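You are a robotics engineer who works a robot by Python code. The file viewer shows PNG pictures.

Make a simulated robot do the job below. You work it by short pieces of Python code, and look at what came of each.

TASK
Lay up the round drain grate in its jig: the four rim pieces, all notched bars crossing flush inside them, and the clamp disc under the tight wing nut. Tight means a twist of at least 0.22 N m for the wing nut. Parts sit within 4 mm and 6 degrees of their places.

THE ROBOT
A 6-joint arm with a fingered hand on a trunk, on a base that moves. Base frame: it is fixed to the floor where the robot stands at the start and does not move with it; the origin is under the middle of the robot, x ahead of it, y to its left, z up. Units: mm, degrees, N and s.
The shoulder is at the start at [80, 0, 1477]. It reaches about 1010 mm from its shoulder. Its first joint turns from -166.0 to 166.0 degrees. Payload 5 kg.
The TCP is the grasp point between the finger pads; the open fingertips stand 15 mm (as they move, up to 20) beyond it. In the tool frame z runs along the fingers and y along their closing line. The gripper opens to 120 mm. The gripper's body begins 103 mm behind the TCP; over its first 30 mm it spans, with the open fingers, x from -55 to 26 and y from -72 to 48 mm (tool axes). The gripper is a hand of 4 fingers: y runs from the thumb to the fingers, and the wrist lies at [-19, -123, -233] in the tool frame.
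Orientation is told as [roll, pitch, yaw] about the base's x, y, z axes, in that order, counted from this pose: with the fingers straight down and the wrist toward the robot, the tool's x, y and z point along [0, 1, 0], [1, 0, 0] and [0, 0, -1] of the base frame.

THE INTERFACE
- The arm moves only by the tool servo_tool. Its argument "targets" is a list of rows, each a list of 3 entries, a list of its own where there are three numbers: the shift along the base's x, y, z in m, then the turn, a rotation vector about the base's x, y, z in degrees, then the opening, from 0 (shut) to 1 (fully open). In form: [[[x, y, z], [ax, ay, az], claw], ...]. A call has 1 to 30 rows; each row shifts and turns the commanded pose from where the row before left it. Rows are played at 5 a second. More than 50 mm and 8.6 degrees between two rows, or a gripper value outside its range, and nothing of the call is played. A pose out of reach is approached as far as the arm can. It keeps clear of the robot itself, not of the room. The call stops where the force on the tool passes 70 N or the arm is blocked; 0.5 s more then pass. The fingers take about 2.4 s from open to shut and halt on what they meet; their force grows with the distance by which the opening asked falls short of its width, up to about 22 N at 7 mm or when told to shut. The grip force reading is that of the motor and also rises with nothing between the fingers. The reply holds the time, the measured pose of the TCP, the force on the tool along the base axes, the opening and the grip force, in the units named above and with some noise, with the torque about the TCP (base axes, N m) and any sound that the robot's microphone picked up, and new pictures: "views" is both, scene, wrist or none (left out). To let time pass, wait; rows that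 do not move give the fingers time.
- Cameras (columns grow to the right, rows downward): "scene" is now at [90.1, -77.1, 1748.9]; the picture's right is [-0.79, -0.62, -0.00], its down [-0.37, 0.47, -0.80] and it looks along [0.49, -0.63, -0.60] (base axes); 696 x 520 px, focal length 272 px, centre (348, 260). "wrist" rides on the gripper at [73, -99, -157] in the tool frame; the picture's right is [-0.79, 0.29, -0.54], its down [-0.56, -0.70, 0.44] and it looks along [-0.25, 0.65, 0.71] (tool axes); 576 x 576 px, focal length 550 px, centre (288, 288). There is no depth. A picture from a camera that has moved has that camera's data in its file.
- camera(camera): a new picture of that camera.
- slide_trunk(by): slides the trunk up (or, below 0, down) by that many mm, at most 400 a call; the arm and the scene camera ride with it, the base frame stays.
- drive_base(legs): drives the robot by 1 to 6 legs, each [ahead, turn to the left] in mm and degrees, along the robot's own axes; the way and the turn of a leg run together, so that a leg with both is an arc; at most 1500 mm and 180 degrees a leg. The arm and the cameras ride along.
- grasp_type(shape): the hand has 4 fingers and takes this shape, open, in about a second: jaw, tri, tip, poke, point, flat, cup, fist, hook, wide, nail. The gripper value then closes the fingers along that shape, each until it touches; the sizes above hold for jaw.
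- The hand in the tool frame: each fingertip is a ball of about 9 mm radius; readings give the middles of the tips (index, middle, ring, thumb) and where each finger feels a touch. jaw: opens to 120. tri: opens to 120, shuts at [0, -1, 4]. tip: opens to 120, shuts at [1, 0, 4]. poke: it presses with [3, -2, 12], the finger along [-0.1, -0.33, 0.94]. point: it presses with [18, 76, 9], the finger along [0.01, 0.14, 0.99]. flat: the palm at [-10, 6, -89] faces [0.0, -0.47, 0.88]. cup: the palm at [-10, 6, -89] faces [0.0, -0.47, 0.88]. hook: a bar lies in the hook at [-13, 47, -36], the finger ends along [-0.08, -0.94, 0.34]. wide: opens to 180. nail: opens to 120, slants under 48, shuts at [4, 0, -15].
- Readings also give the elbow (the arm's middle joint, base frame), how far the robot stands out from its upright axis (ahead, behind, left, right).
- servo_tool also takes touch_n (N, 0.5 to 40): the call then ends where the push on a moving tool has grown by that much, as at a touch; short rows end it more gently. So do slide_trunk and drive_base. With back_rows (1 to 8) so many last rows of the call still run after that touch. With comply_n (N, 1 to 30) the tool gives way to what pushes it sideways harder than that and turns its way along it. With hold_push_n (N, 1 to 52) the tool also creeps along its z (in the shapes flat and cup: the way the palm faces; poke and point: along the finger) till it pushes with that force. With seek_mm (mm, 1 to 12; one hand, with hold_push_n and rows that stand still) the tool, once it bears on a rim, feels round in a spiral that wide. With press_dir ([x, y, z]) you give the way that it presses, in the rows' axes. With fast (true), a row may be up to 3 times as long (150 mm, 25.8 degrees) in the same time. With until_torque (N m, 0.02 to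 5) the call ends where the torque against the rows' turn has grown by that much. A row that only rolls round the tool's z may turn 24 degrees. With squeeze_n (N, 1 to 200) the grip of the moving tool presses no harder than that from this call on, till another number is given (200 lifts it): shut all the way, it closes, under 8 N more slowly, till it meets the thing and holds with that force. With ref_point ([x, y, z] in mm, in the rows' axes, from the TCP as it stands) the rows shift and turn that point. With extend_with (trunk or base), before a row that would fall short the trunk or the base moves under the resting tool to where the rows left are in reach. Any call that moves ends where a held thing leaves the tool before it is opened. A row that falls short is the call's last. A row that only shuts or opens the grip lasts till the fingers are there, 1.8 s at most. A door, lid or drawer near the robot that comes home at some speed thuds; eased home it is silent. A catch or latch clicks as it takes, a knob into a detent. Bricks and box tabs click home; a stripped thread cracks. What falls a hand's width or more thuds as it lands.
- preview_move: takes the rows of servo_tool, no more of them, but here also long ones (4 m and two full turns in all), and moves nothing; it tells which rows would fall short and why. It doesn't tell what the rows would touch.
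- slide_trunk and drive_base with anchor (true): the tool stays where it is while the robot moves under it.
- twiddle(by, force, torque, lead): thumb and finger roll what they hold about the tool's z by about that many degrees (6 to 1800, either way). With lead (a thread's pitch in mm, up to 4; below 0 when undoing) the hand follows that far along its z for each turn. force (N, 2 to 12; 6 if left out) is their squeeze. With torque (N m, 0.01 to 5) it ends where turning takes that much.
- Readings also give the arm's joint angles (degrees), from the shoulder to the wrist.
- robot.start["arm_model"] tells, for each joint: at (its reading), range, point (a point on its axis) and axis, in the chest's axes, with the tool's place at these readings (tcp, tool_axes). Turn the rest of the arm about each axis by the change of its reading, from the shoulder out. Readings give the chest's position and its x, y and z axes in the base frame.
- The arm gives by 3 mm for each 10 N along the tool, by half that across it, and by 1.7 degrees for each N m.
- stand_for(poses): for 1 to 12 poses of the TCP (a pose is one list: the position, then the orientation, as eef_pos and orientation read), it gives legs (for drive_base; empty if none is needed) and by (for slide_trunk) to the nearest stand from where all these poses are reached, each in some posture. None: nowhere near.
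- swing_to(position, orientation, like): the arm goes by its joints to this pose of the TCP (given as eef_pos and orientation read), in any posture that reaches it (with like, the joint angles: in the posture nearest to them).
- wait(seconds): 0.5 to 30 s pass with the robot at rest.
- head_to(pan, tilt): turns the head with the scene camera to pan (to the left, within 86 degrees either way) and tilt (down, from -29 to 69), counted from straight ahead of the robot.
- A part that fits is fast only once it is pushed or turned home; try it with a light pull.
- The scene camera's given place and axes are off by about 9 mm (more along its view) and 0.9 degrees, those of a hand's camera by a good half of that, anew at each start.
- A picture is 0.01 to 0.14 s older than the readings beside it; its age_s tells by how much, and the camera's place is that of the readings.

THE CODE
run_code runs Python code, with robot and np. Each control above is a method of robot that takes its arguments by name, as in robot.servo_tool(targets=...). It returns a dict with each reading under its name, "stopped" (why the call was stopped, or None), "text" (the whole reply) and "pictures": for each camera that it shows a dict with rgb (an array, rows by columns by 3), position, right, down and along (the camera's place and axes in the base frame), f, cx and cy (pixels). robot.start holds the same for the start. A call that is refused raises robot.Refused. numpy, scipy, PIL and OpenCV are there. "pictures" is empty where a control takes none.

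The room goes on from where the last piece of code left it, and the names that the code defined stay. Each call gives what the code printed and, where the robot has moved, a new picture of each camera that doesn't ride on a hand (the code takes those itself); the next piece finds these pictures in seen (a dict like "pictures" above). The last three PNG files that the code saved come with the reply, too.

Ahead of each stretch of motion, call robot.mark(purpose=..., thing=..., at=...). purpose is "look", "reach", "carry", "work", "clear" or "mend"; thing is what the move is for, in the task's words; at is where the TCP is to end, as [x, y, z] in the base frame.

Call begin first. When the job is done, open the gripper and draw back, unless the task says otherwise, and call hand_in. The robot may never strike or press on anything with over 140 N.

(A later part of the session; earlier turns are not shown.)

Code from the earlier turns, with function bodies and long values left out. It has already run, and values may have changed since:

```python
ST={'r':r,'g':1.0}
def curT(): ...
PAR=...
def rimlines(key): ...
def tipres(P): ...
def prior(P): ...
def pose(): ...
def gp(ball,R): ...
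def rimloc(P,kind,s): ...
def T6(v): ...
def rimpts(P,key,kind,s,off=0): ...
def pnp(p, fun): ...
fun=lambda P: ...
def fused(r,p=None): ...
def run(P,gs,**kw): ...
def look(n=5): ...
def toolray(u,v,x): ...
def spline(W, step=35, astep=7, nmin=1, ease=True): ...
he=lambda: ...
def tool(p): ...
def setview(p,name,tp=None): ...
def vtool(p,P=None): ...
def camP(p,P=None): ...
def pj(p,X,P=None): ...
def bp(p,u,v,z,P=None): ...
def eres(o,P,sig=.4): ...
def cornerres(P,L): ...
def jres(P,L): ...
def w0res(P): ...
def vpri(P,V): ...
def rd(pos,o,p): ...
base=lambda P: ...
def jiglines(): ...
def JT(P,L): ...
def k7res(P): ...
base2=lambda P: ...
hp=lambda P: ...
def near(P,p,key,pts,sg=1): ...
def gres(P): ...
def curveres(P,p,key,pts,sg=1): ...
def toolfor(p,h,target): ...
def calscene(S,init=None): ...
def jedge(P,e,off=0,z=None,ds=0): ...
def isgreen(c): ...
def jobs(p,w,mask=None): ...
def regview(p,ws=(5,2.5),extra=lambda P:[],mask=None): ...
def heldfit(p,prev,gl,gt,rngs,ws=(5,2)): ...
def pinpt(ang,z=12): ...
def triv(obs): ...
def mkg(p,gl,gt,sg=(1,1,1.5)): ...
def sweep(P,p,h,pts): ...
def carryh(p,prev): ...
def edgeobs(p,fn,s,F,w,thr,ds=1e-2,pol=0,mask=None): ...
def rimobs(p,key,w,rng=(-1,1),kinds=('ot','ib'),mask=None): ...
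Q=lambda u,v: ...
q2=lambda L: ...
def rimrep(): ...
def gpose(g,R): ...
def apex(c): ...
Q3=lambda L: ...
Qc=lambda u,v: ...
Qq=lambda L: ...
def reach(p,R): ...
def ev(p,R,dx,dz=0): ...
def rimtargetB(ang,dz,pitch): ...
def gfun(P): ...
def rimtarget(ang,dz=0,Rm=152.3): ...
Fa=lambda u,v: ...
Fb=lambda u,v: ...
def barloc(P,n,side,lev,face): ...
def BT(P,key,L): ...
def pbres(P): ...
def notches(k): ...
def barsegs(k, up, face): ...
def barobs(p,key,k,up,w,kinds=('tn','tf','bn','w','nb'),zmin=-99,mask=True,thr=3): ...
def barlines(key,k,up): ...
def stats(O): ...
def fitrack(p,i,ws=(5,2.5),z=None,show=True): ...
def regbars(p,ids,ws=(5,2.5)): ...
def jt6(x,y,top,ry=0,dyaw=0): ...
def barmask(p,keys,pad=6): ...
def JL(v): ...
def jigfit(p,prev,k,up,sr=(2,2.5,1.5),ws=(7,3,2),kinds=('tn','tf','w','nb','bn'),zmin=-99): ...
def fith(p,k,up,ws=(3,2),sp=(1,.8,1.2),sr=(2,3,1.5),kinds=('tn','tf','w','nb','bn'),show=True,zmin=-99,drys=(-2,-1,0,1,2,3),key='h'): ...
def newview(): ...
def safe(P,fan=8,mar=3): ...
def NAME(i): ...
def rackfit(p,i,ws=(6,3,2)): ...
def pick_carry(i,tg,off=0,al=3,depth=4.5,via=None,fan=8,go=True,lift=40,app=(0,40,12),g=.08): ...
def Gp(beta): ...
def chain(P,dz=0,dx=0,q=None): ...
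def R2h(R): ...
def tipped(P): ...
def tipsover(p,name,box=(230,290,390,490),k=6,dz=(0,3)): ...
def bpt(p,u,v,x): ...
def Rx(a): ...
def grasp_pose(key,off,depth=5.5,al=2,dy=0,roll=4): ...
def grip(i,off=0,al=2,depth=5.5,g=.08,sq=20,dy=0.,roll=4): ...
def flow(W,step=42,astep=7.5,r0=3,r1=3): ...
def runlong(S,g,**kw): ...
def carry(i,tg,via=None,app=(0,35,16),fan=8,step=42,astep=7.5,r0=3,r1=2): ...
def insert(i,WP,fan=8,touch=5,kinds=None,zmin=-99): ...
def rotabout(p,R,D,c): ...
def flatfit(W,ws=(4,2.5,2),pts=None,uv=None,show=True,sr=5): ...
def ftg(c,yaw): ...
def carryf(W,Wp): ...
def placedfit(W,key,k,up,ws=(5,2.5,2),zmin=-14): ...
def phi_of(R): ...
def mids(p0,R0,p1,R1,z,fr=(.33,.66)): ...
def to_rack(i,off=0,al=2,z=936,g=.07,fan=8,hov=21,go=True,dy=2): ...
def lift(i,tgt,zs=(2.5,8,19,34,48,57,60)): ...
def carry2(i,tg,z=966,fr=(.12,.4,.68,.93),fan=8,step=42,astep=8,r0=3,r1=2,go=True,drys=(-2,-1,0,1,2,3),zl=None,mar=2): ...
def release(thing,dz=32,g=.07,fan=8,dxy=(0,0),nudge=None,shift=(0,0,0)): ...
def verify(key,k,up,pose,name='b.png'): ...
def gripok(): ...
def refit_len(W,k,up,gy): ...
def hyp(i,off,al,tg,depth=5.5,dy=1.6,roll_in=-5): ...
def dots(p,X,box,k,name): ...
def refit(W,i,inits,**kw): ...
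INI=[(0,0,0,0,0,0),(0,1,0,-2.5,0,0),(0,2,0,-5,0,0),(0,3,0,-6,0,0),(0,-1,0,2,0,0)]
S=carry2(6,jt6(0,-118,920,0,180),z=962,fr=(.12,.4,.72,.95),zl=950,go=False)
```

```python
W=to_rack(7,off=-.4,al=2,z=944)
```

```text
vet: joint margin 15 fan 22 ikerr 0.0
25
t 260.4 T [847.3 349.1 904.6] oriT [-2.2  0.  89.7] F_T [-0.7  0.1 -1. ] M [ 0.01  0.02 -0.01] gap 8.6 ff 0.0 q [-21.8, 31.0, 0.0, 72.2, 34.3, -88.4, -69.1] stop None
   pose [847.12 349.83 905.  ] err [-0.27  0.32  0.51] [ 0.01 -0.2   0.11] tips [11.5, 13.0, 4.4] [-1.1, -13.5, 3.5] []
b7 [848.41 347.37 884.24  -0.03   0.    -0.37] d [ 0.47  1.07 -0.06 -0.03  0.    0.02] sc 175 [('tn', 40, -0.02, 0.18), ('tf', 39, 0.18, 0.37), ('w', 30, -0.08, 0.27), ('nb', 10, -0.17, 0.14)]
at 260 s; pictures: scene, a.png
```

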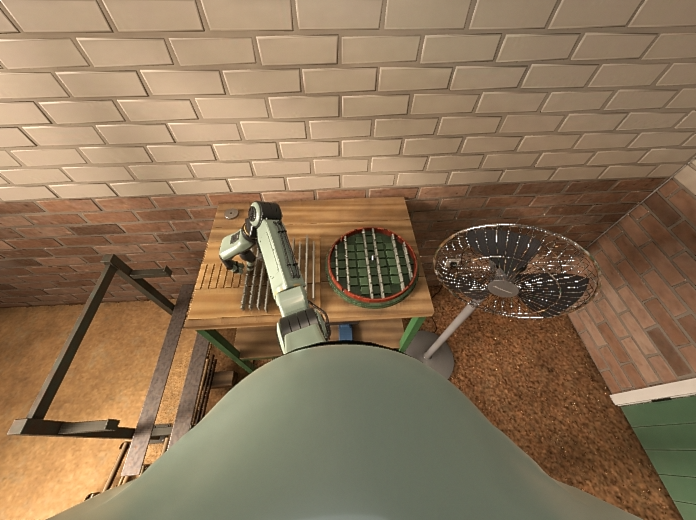

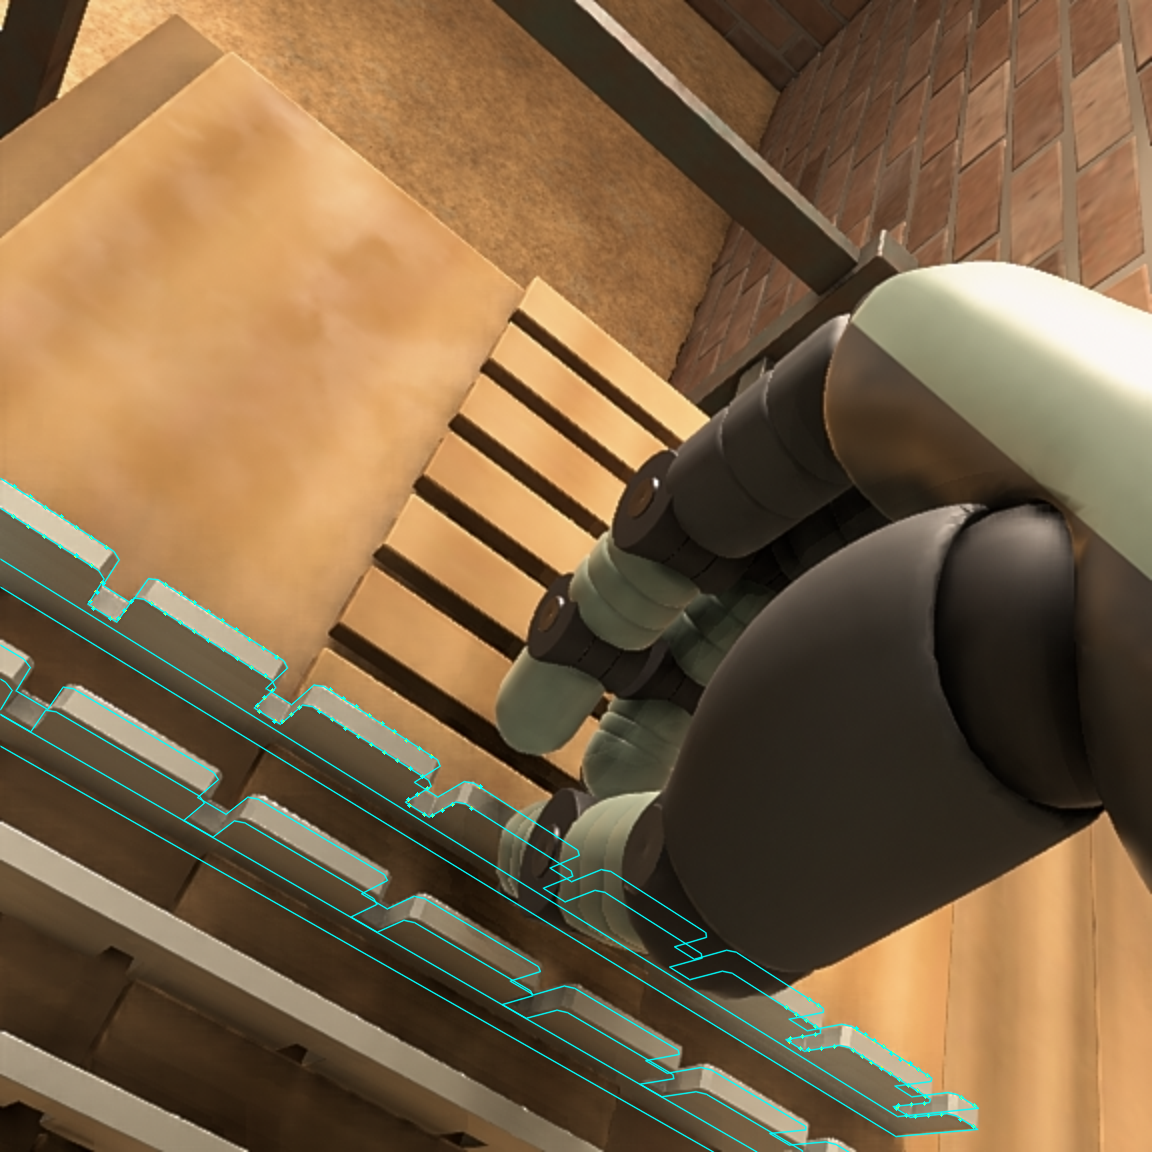

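```python
def grip2(i,off=-.4,al=2,depth=5.5,g=.07,sq=20,dy=1.6):
    W0=ST['w'];key='b%d'%i;p0,R0=vtool(W0)
    pg,Rg=grasp_pose(key,off,depth,al,dy,0)
    A=[(p0,R0),(pg+[0,0,13],Rg),(pg+[0,0,5],Rg),(pg+[0,0,1],Rg),(pg,Rg),(pg,Rg)]
    safe(A)
    r=run(A,[g,g,g,g,0],squeeze_n=sq)
    Wg=newview();print(r['fingertips'])
    refit(Wg,i,INI);return Wg
W=grip2(7,dy=1.0);gripok()
W=lift(7,JT(PAR,[0,54,17]));gripok()
```

```text
vet: joint margin 27 fan 378 ikerr 0.0
t 262.6 T [847.7 348.1 882.6] oriT [-2.1 -0.1 89.7] F_T [-0.6 -0.1 -0.2] M [-0.01  0.03  0.04] gap 1.1 ff 20.0 q [-21.7, 30.7, 0.0, 68.8, 34.5, -85.5, -71.2] stop None
   pose [847.35 348.58 882.47] err [-0.51 -0.99 -0.96] [ 0.07 -0.09  0.09] tips [11.1, 8.8, 4.9] [-0.7, -9.9, 3.3] ['touch: [[11.2, 3.3, 4.5], [-11.7, 2.0, 3.6], -, [0.0, -3.0, 3.4]]']
[[11.1, 8.8, 4.9], [-12.1, 9.5, 4.6], [-33.3, -7.6, -72.1], [-0.7, -9.9, 3.3]]
h [848.08 349.32 883.93  -5.52  -0.01  -0.39] d [-0.32  1.95 -0.31 -5.5  -0.02 -0.01] grip in bar [-0.56 -1.34 -6.31] sc 167 [('tn', 41, -0.02, 0.17), ('tf', 39, 0.1, 0.2), ('w', 26, -0.05, 0.33), ('nb', 10, -0.11, 0.15)]
vet: joint margin 22 fan 377 ikerr 0.0
t 264.4 T [847.7 348.2 943.5] oriT [-1.9 -0.2 89.7] F_T [-0.5  0.1 -2.3] M [0.01 0.01 0.01] gap 1.1 ff 20.3 q [-21.6, 32.2, 0.0, 76.6, 34.6, -93.3, -65.8] stop None
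   pose [847.63 348.54 943.45] err [ 0.28 -0.03  0.98] [ 0.09  0.25 -0.02] tips [11.1, 8.8, 4.9] [-0.7, -9.9, 3.3] ['touch: [[11.0, 1.8, 3.5], [-11.6, 2.1, 4.4], -, [0.1, -3.1, 3.9]]']
h [848.4  349.24 944.96  -4.82   0.38  -0.63] d [ 0.03 -0.04  0.06  0.61  0.14 -0.23] grip in bar [-0.57 -1.37 -6.35] sc 238 [('tn', 40, -0.0, 0.13), ('tf', 39, 0.13, 0.25), ('w', 25, 0.13, 0.36), ('nb', 10, -0.18, 0.13), ('bn', 65, 0.2, 0.06), ('e', 8, -0.08, 0.03)]
at 264 s; pictures: scene, a.png
```

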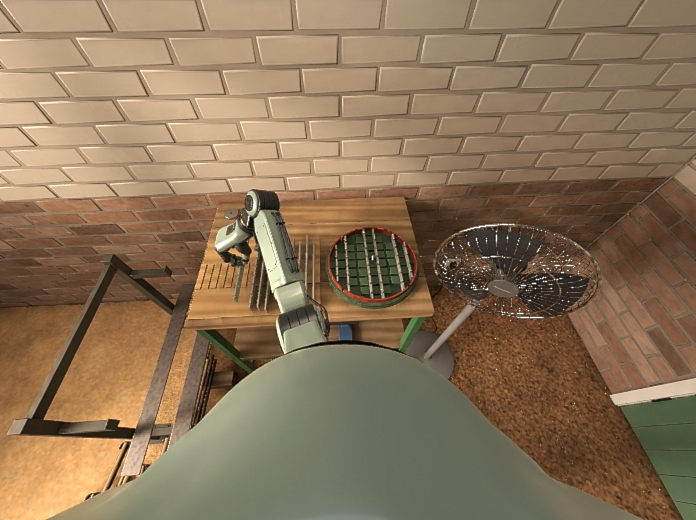

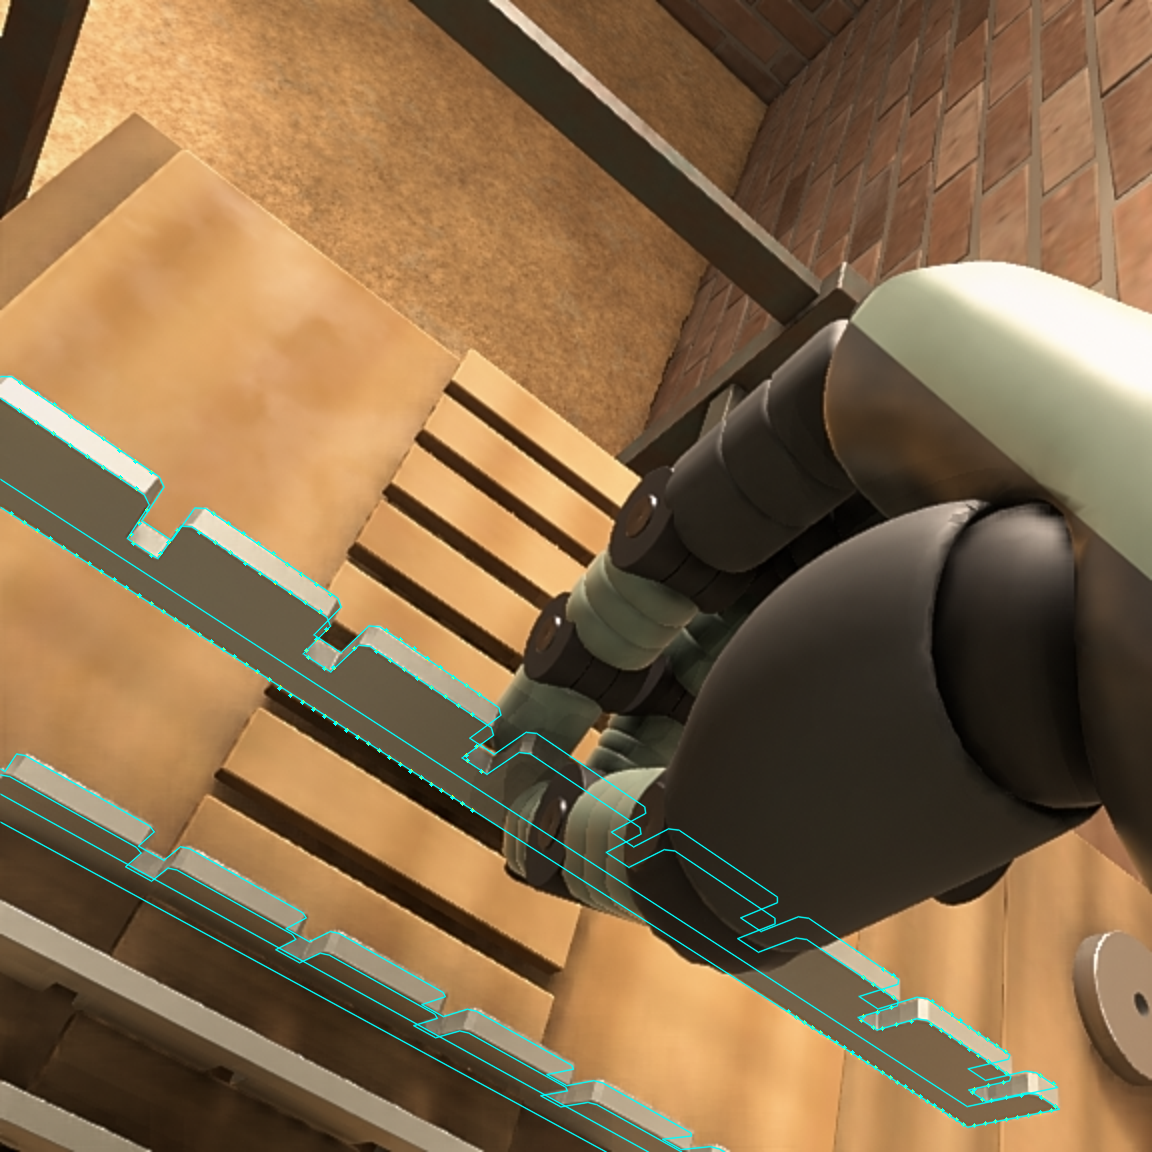

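```python
W=carry2(7,jt6(0,48.5,920),z=940,zl=934,mar=1.5);gripok()
```

```text
vet: joint margin 4 fan 61 ikerr 0.0
13
t 267.3 T [862.1 -37.6 917.1] oriT [-2.4 -4.9 90.2] F_T [-0.1 -0.4 -2.9] M [ 0.02 -0.03  0.01] gap 1.1 ff 19.9 q [17.9, 36.2, 0.0, 63.2, 42.0, -109.8, -101.6] stop None
   pose [861.54 -37.63 917.08] err [ 0.74  0.19 -1.35] [-0.17 -0.06  0.21] tips [11.1, 8.8, 4.9] [-0.7, -9.9, 3.3] ['touch: [[11.6, 2.1, 3.6], [-12.6, 2.3, 4.6], -, [-0.4, -3.0, 4.5]]']
reg [-0.37 -0.5  -0.1   0.01 -0.03 -0.08] [(20, 0.01, 0.15), (38, 0.11, 0.84)]
h [862.06 -37.73 918.63  -0.11   0.04  -0.21] d [ 0.13 -0.18  0.08  0.05  0.14  0.04] grip in bar [-0.69 -1.19 -6.43] sc 229 [('tn', 40, -0.03, 0.13), ('tf', 39, 0.22, 0.21), ('w', 26, 0.07, 0.35), ('nb', 10, -0.14, 0.4), ('bn', 53, 0.0, 0.13), ('e', 8, -0.09, 0.03)]
in jig [  0.49  48.02 918.63  -0.11   0.04   0.17]
at 267 s; pictures: scene, a.png
```

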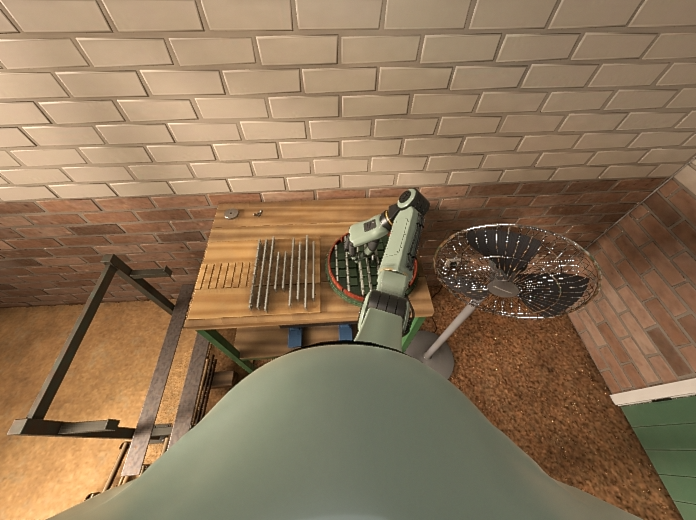

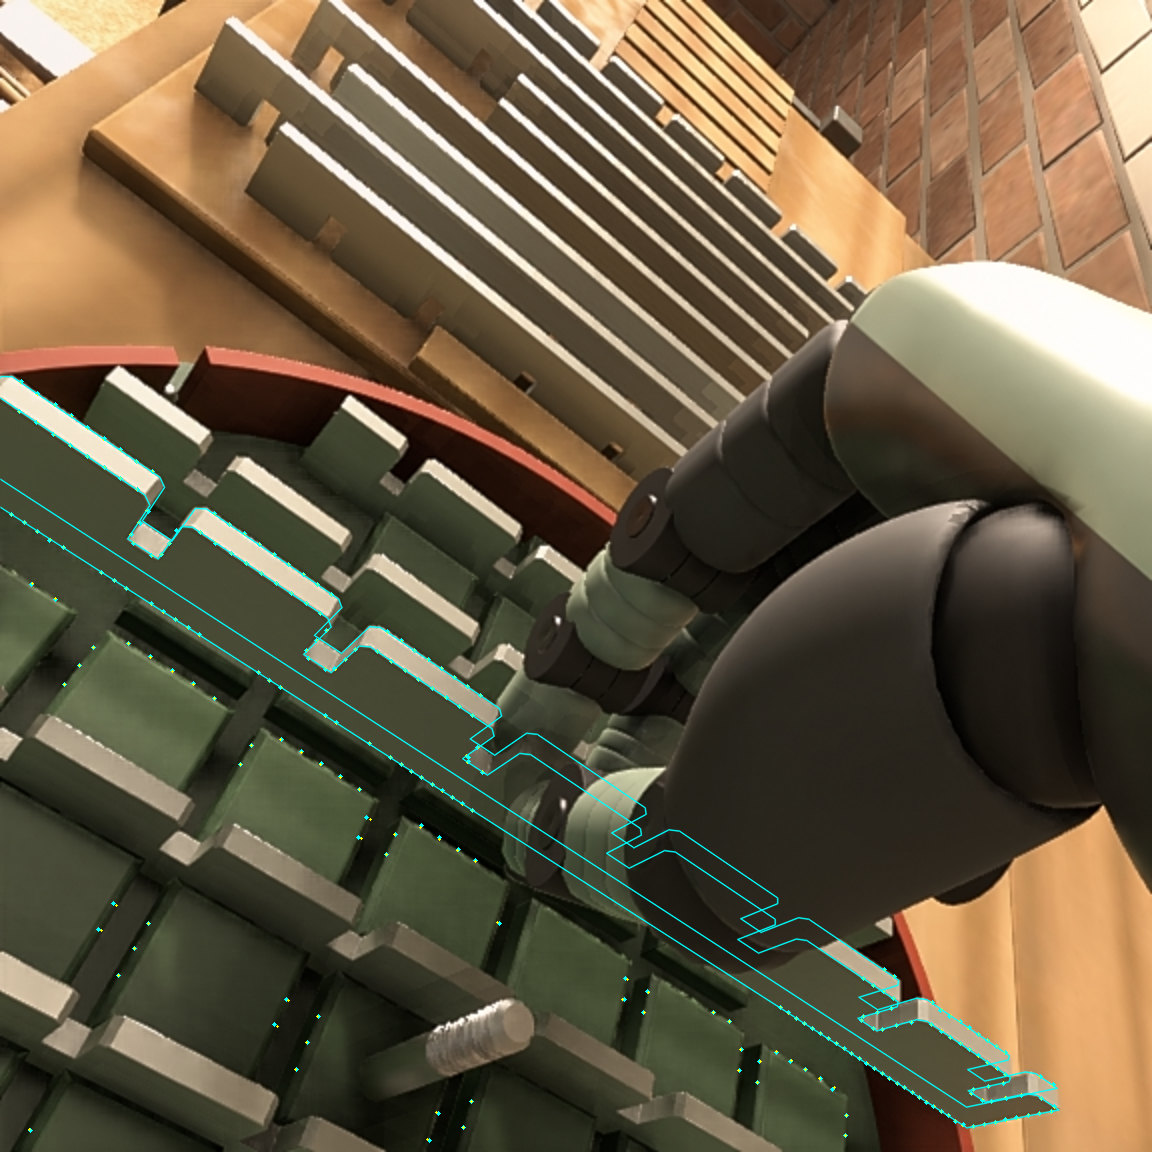

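```python
Wstud=ST['w']
W=insert(7,[jt6(0,y,z) for y,z in((49,912),(51,905),(53.3,900),(53.8,895),(53.8,891))],touch=4)
```

```text
vet: joint margin 5 fan 54 ikerr 0.0
t 268.8 T [861.2 -32.7 889.7] oriT [-2.2 -4.7 89.6] F_T [-0.9  0.  -1.9] M [ 0.02 -0.01 -0.01] gap 1.0 ff 19.7 q [17.4, 35.4, 0.0, 60.2, 41.2, -106.3, -103.6] stop None
   pose [860.82 -32.34 889.81] err [0.11 0.   0.46] [-0.23  0.12 -0.28] tips [11.1, 8.8, 4.9] [-0.7, -9.9, 3.3] ['touch: [[11.4, 1.9, 4.1], [-12.0, 2.2, 3.9], -, [0.2, -2.7, 4.1]]']
reg [-0.55  0.   -0.15  0.02 -0.03 -0.05] [(19, 0.17, 0.38), (15, 1.09, 1.08)]
h [861.23 -31.85 891.16  -0.55  -0.09  -0.53] d [ 0.06  0.09 -0.15 -0.34 -0.18  0.18] grip in bar [-0.77 -1.25 -6.29] sc 160 [('tn', 40, -0.08, 0.13), ('tf', 39, 0.39, 0.17), ('w', 26, -0.05, 0.18), ('nb', 10, -0.2, 0.21)]
in jig [ -0.38  53.9  891.16  -0.55  -0.09  -0.15]
at 269 s; pictures: scene, a.png
```

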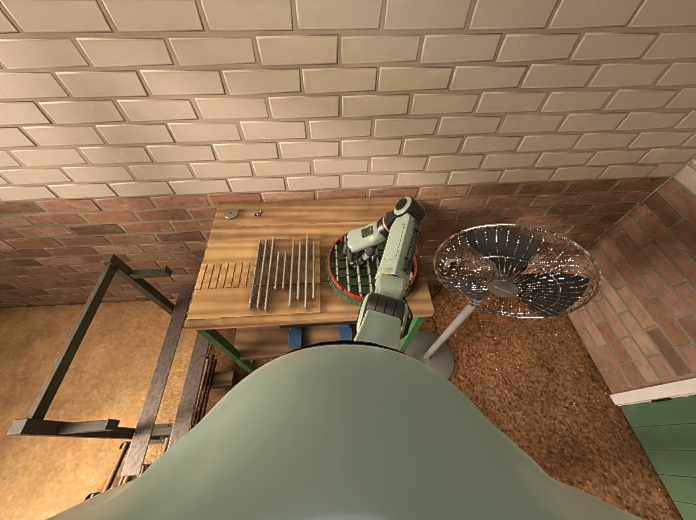

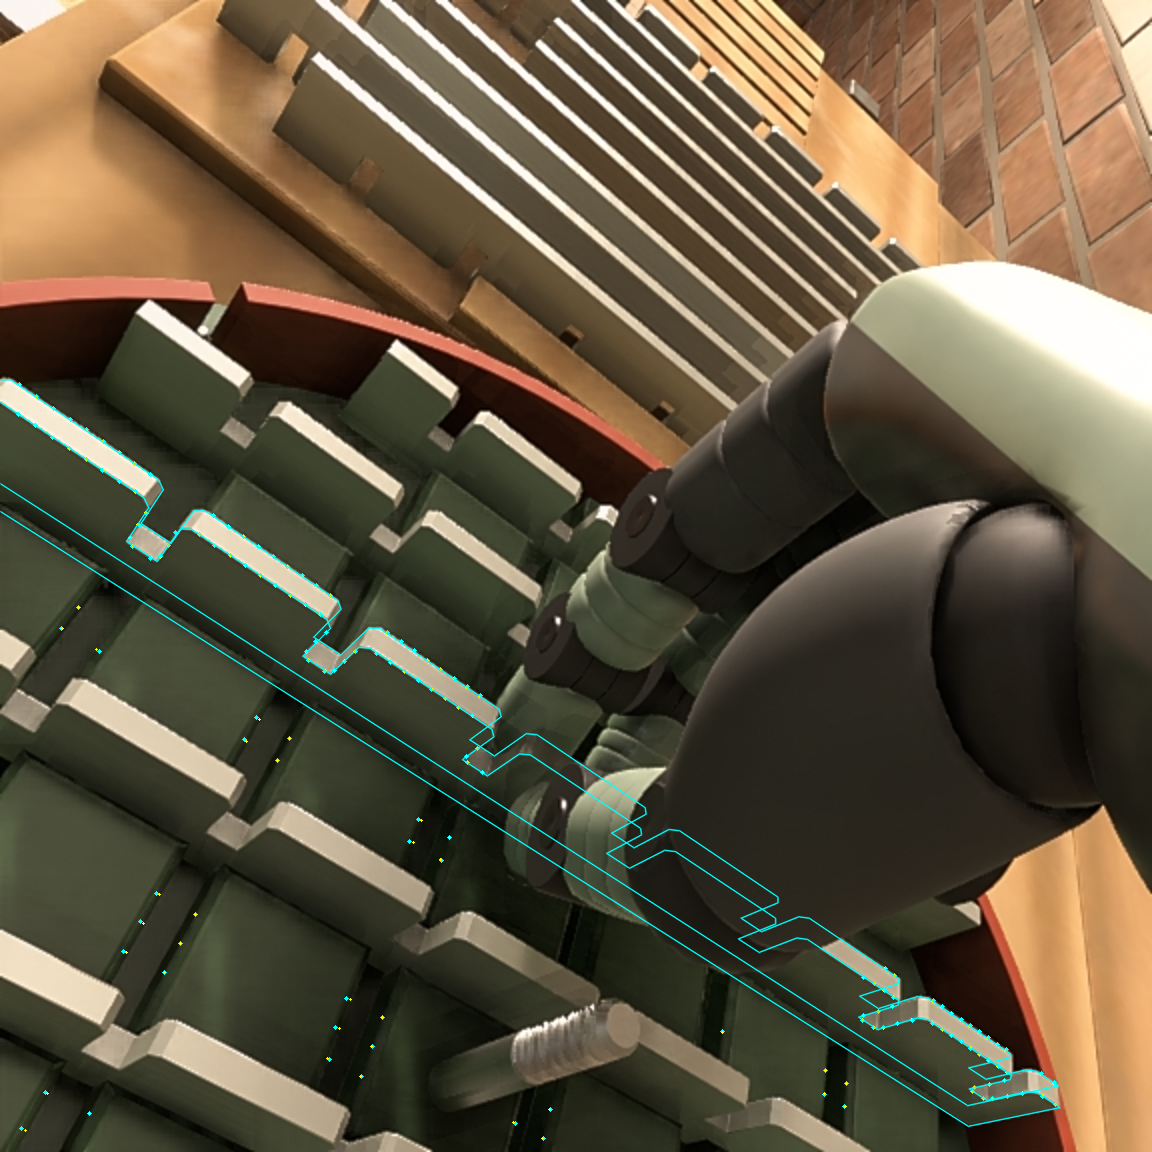

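```python
Wstud2=ST['w']
r=release(NAME(7),dz=30,g=.07,shift=np.array([.2,0,-.6])*0,dxy=(0,3))
W=verify('L54',54,True,jt6(0,54,888.7))
```

```text
vet: joint margin 5 fan 55 ikerr 0.0
t 270.7 T [860.2 -29.4 919.1] oriT [-2.2 -4.7 89.6] F_T [0.3 0.  0.3] M [-0.03 -0.02 -0.03] gap 7.7 ff 0.0 q [17.1, 35.3, 0.0, 65.4, 42.3, -109.9, -99.9] stop None
   pose [860.   -28.99 919.63] err [-0.27  0.35 -0.03] [-0.05 -0.01  0.08] tips [10.5, 13.3, 4.8] [0.1, -14.3, 2.9] []
reg [ 0.11 -0.   -0.03  0.   -0.01 -0.01] [(22, 0.09, 0.24), (18, 0.57, 1.34)]
L54 [  0.02  53.86 887.9   -0.22   0.1    0.09] [('tn', 42, -0.08, 0.12), ('tf', 39, 0.38, 0.14), ('w', 34, -0.03, 0.28), ('nb', 12, -0.19, 0.12)]
at 271 s; pictures: scene, b.png
```

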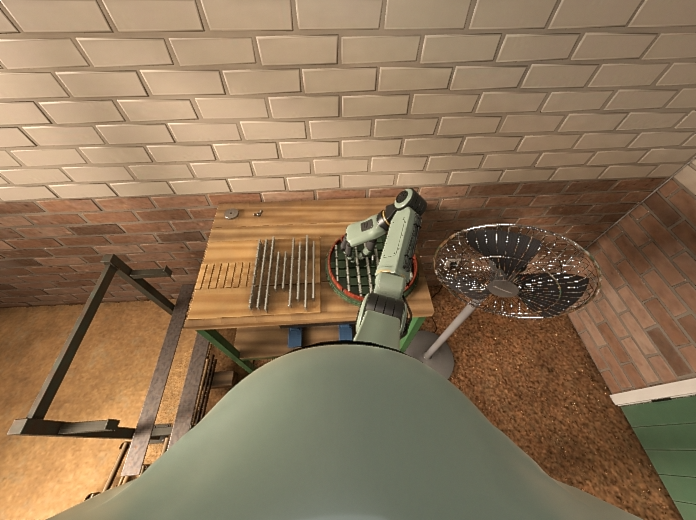

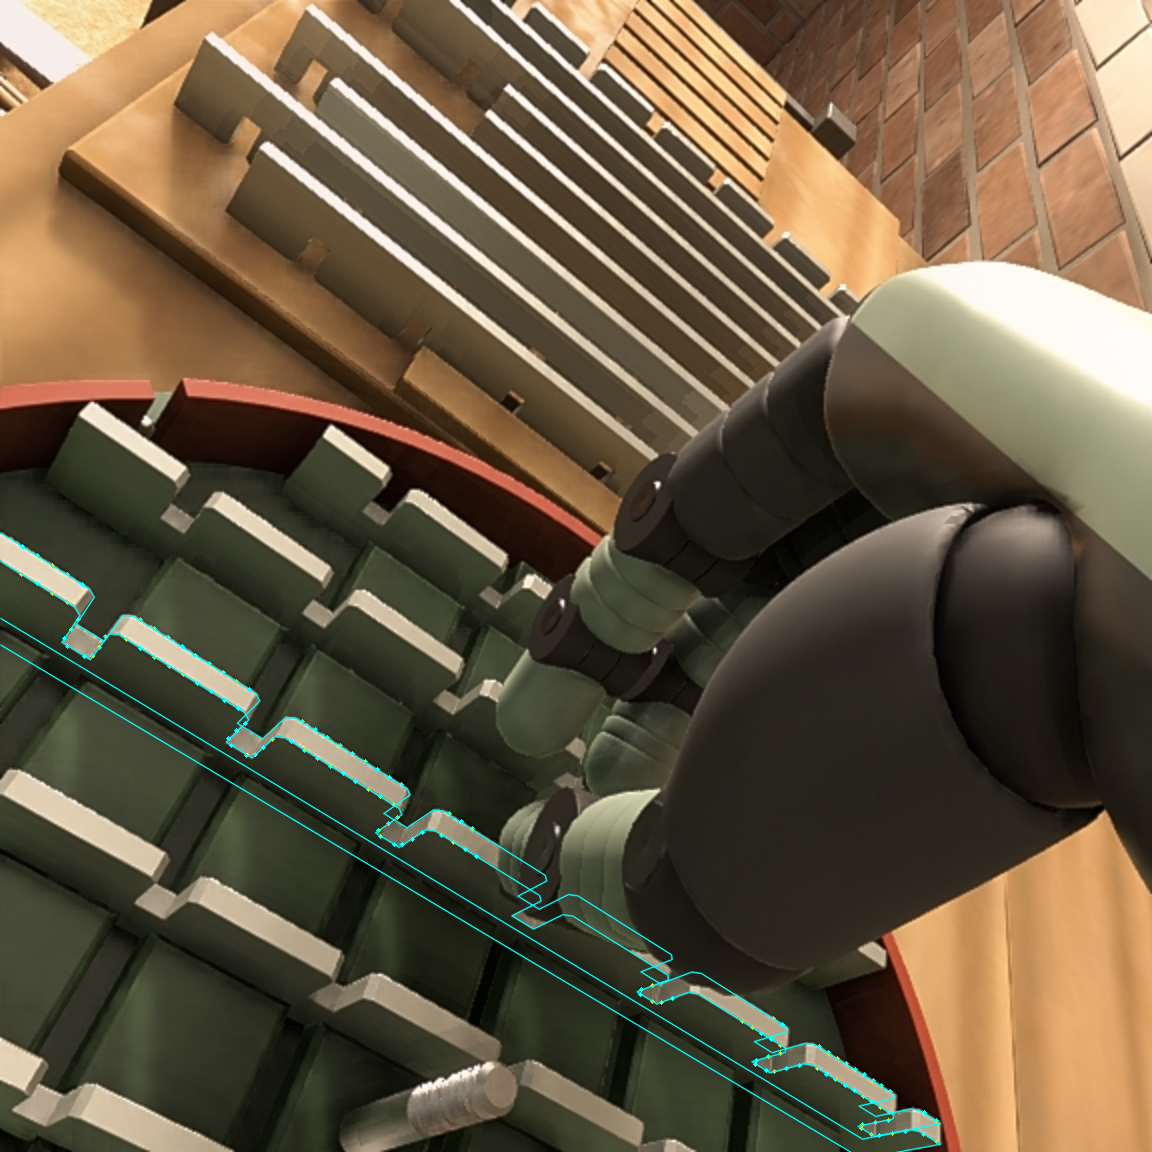

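```python
W=to_rack(8,off=-.4,al=2,z=924)
```

```text
vet: joint margin 5 fan 69 ikerr 0.0
11
t 273.2 T [847.4 324.5 904.1] oriT [-1.8 -0.2 89.6] F_T [ 0.6 -0.  -0.2] M [ 0.03 -0.02 -0.02] gap 7.8 ff 0.0 q [-19.3, 30.1, 0.0, 73.6, 35.1, -90.4, -70.4] stop None
   pose [847.38 324.57 904.59] err [0.16 0.07 0.09] [ 0.17  0.27 -0.01] tips [10.5, 13.3, 4.8] [0.1, -14.3, 2.9] []
b8 [847.86 321.86 883.94   0.03   0.01  -0.28] d [ 0.09  0.56 -0.36  0.03  0.01  0.11] sc 170 [('tn', 40, -0.07, 0.15), ('tf', 38, 0.18, 0.33), ('w', 30, -0.18, 0.27), ('nb', 10, -0.24, 0.14)]
at 273 s; pictures: scene, a.png
```

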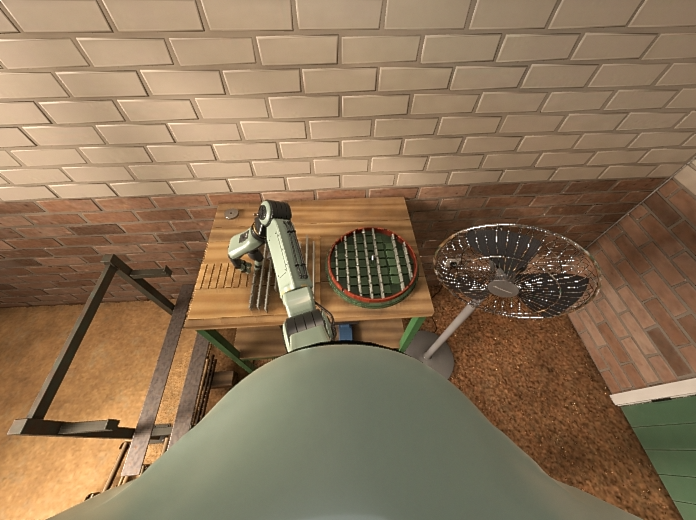

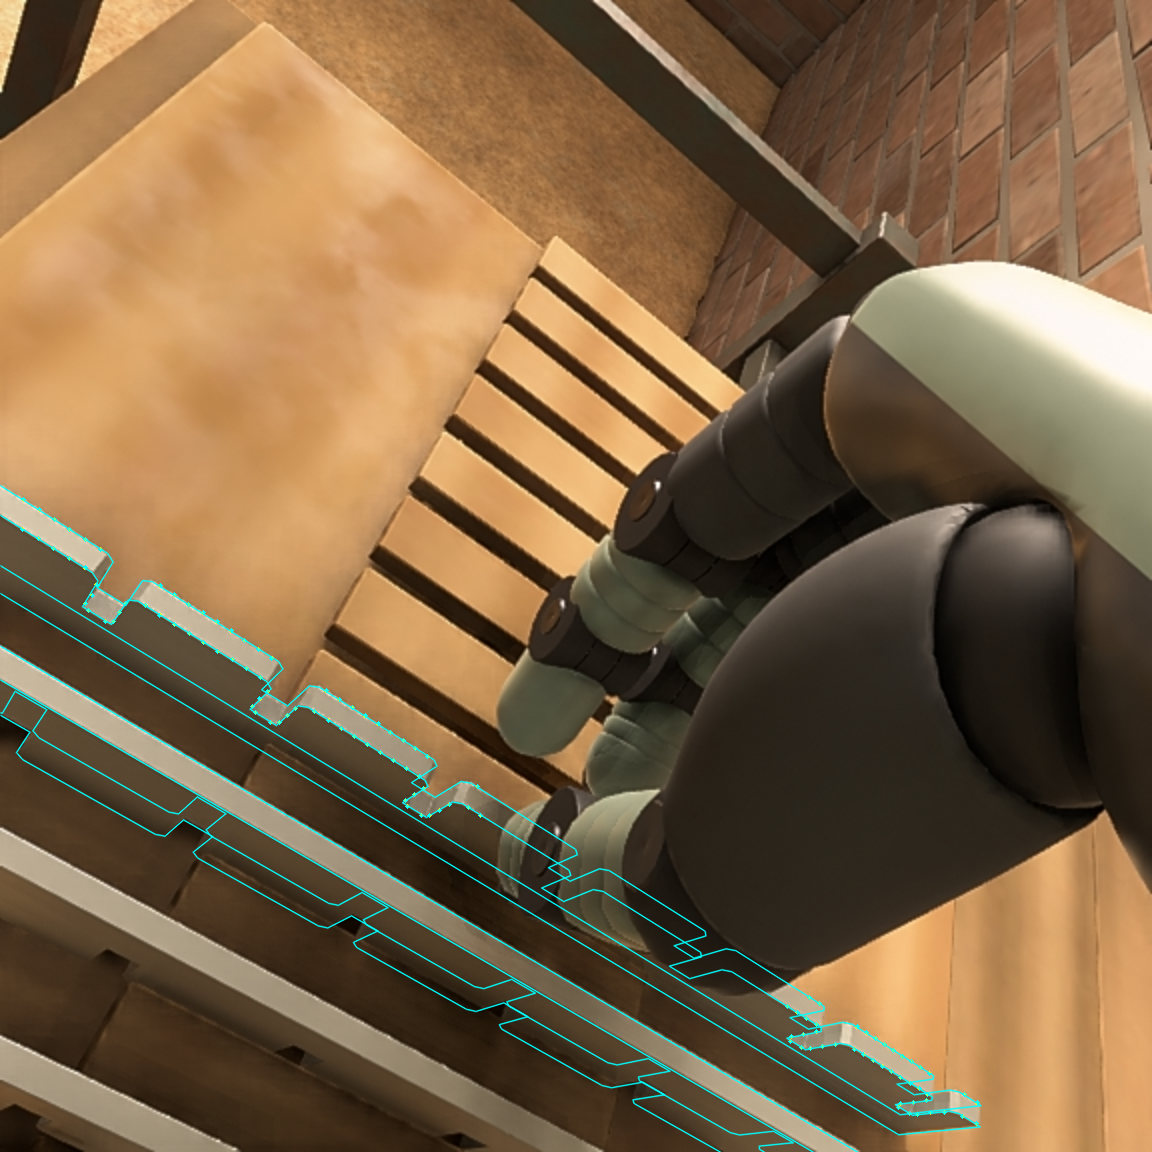

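```python
W=grip2(8,dy=1.3);gripok()
W=lift(8,JT(PAR,[0,-54,17]));gripok()
```

```text
vet: joint margin 24 fan 363 ikerr 0.0
t 275.1 T [847.7 324.1 882.3] oriT [-2.1 -0.1 89.4] F_T [ 0.3 -0.5 -0.2] M [ 0.01  0.01 -0.02] gap 1.3 ff 20.0 q [-19.3, 29.4, 0.0, 71.1, 35.0, -87.4, -72.4] stop None
   pose [847.36 324.42 882.76] err [ 0.05  0.05 -0.37] [ 0.13 -0.14 -0.23] tips [11.9, 7.8, 5.3] [0.8, -9.7, 3.3] ['touch: [[11.7, 1.3, 3.5], [-12.0, 2.1, 4.2], -, [-0.2, -3.1, 3.3]]']
[[11.9, 7.8, 5.3], [-12.5, 7.3, 4.2], [-32.9, -7.8, -70.2], [0.8, -9.7, 3.3]]
h [848.32 324.28 883.87  -4.86   0.03  -0.46] d [ 0.45  2.41 -0.07 -4.89  0.02 -0.19] grip in bar [-0.79 -0.56 -5.88] sc 170 [('tn', 41, -0.03, 0.15), ('tf', 39, 0.17, 0.24), ('w', 26, -0.09, 0.2), ('nb', 10, -0.08, 0.21)]
vet: joint margin 20 fan 363 ikerr 0.0
t 276.9 T [847.8 324.3 944.6] oriT [-2.1 -0.2 89.4] F_T [-0.2  0.3 -3.1] M [0.01 0.04 0.03] gap 0.4 ff 20.0 q [-19.3, 30.8, 0.0, 79.1, 35.1, -95.1, -67.1] stop None
   pose [847.6  324.31 944.26] err [ 0.24 -0.11  1.5 ] [ 0.03 -0.07  0.  ] tips [11.4, 6.8, 5.0] [-0.2, -10.8, 3.4] ['touch: [[12.1, 0.5, 3.7], [-11.8, 1.5, 4.6], -, [0.2, -3.7, 3.7]]']
h [848.33 323.88 945.29  -4.43   0.31   0.48] d [-0.23 -0.28 -0.08  0.4   0.35  0.94] grip in bar [-0.53 -0.31 -5.77] sc 246 [('tn', 40, 0.0, 0.12), ('tf', 38, 0.15, 0.22), ('w', 26, 0.16, 0.3), ('nb', 10, -0.3, 0.16), ('bn', 64, 0.12, 0.07), ('e', 8, -0.12, 0.07)]
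at 277 s; pictures: scene, a.png
```

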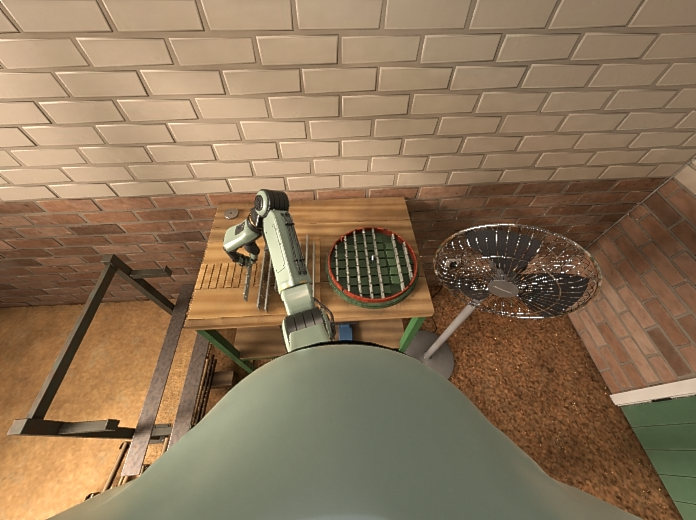

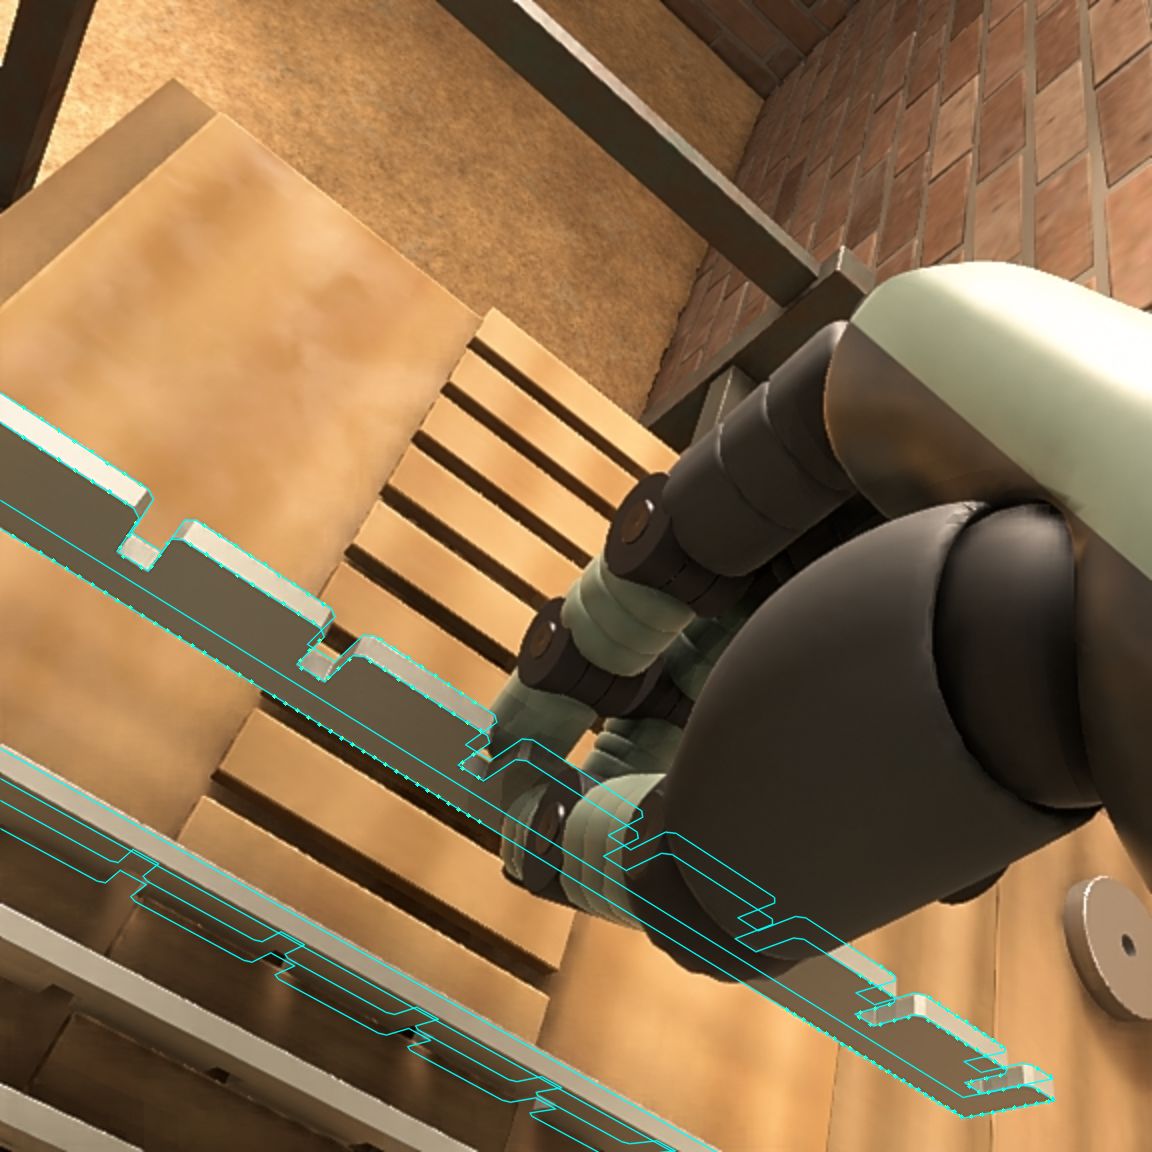

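```python
W=carry2(8,jt6(0,-48.5,920,0,180),z=962,fr=(.12,.4,.72,.96),zl=956);gripok()
```

```text
vet: joint margin 11 fan 85 ikerr 0.0
27
t 282.6 T [ 862.1 -136.2  919.5] oriT [ -2.5  -4.5 -91.2] F_T [ 0.3 -0.3 -2.5] M [ 0.02 -0.04  0.04] gap 0.0 ff 19.9 q [0.5, 26.7, 0.0, 79.9, -42.7, -102.1, 74.8] stop None
   pose [ 861.75 -135.96  918.9 ] err [ 0.1 -1.2 -0.1] [0.1  0.08 0.21] tips [11.4, 6.8, 5.0] [0.3, -10.3, 3.7] ['touch: [[12.9, 1.1, 3.7], [-11.3, 2.0, 3.5], -, [1.2, -2.7, 3.5]]']
reg [-0.33  0.5  -0.43 -0.    0.03 -0.04] [(25, 0.1, 0.29), (43, -0.05, 0.58)]
h [ 860.95 -134.84  919.57   -0.62    0.13  179.53] d [ 0.25  0.1   0.1  -0.53  0.24 -0.27] grip in bar [-0.25 -0.16 -5.88] sc 246 [('tn', 40, 0.13, 0.1), ('tf', 25, -0.29, 0.34), ('w', 27, 0.03, 0.16), ('nb', 10, -0.02, 0.06), ('bn', 65, -0.02, 0.05), ('e', 8, -0.06, 0.09)]
in jig [  0.03 -49.1  919.57  -0.62   0.13 179.91]
at 283 s; pictures: scene, a.png
```

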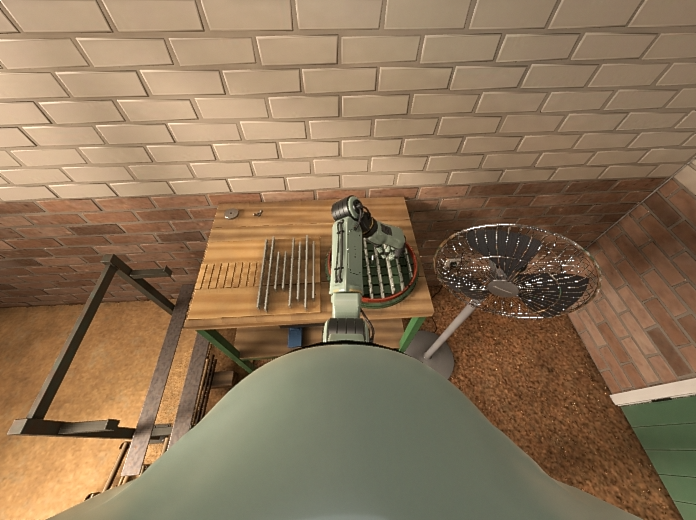

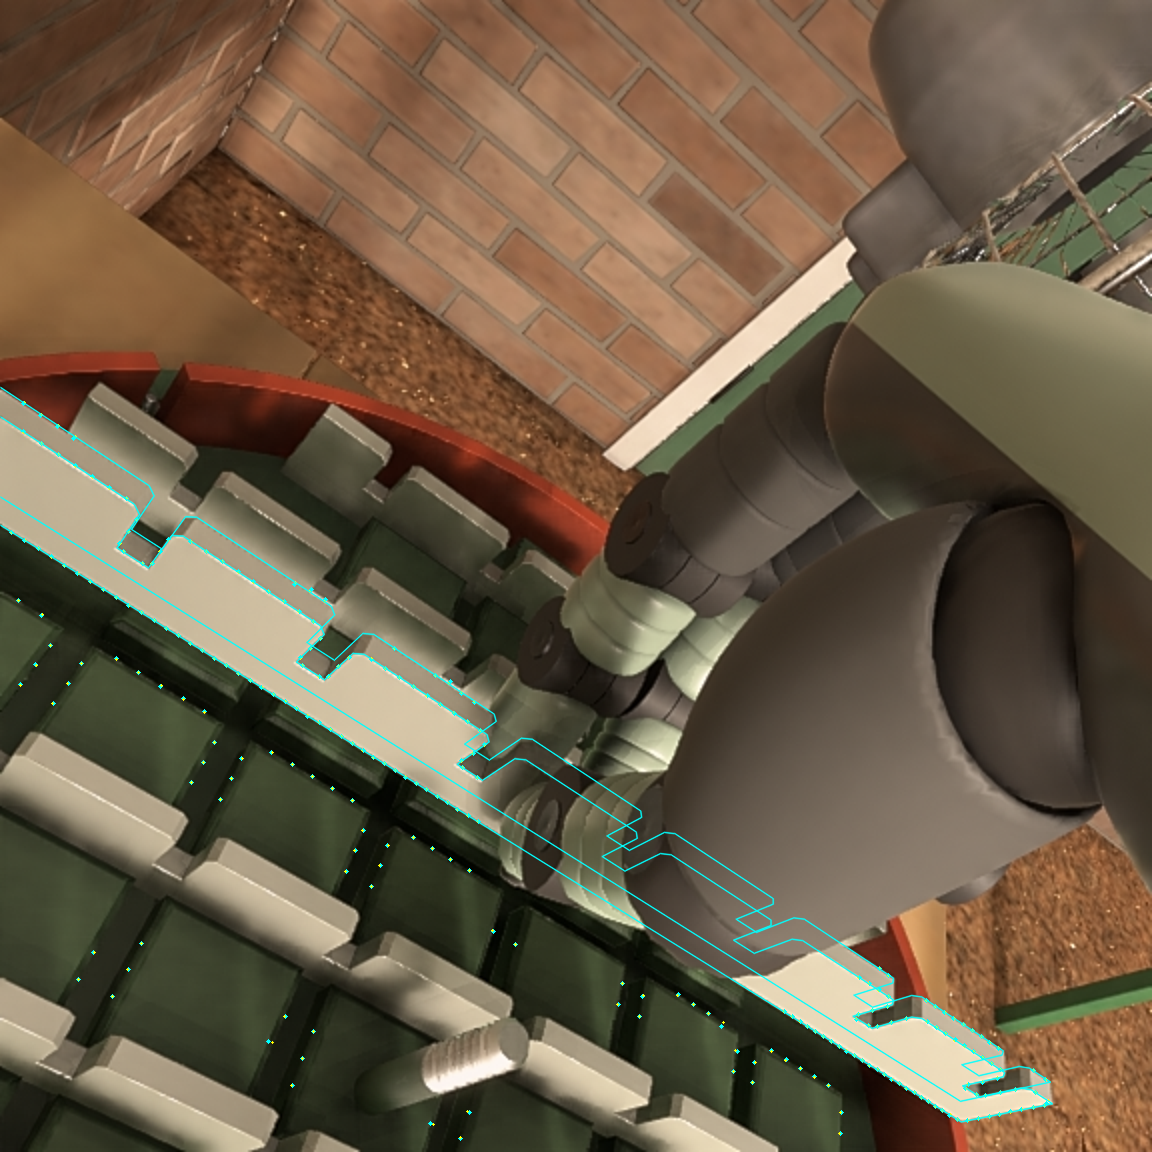

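```python
Wstud3=ST['w']
W=insert(8,[jt6(0,-y,z,0,180) for y,z in((49.5,912),(51,905),(53.3,900),(53.9,895),(53.9,890.5))],touch=4)
```

```text
vet: joint margin 13 fan 83 ikerr 0.0
t 284.3 T [ 862.2 -139.7  888.3] oriT [ -2.6  -4.9 -91.2] F_T [ 0.5  0.2 -1.9] M [0.02 0.03 0.03] gap 0.0 ff 20.0 q [0.7, 26.1, 0.0, 75.7, -42.6, -98.3, 77.8] stop None
   pose [ 861.61 -139.68  888.69] err [ 0.26  0.59 -0.72] [ 0.13 -0.12 -0.04] tips [11.4, 6.8, 5.0] [0.3, -10.3, 3.7] ['touch: [[11.7, 0.7, 3.8], [-11.1, 2.0, 2.8], -, [0.5, -3.0, 4.1]]']
reg [-0.08  0.   -0.16  0.    0.    0.  ] [(20, 0.06, 0.36), (11, -0.22, 0.2)]
h [ 861.08 -139.18  889.47   -1.15   -0.08  179.57] d [ 0.02 -0.13 -0.15 -1.02 -0.2  -0.01] grip in bar [-0.26 -0.18 -5.73] sc 150 [('tn', 38, 0.08, 0.13), ('tf', 38, -0.2, 0.08), ('w', 27, -0.03, 0.32), ('nb', 9, 0.49, 0.33)]
in jig [  0.18 -53.44 889.47  -1.15  -0.08 179.95]
at 284 s; pictures: scene, a.png
```

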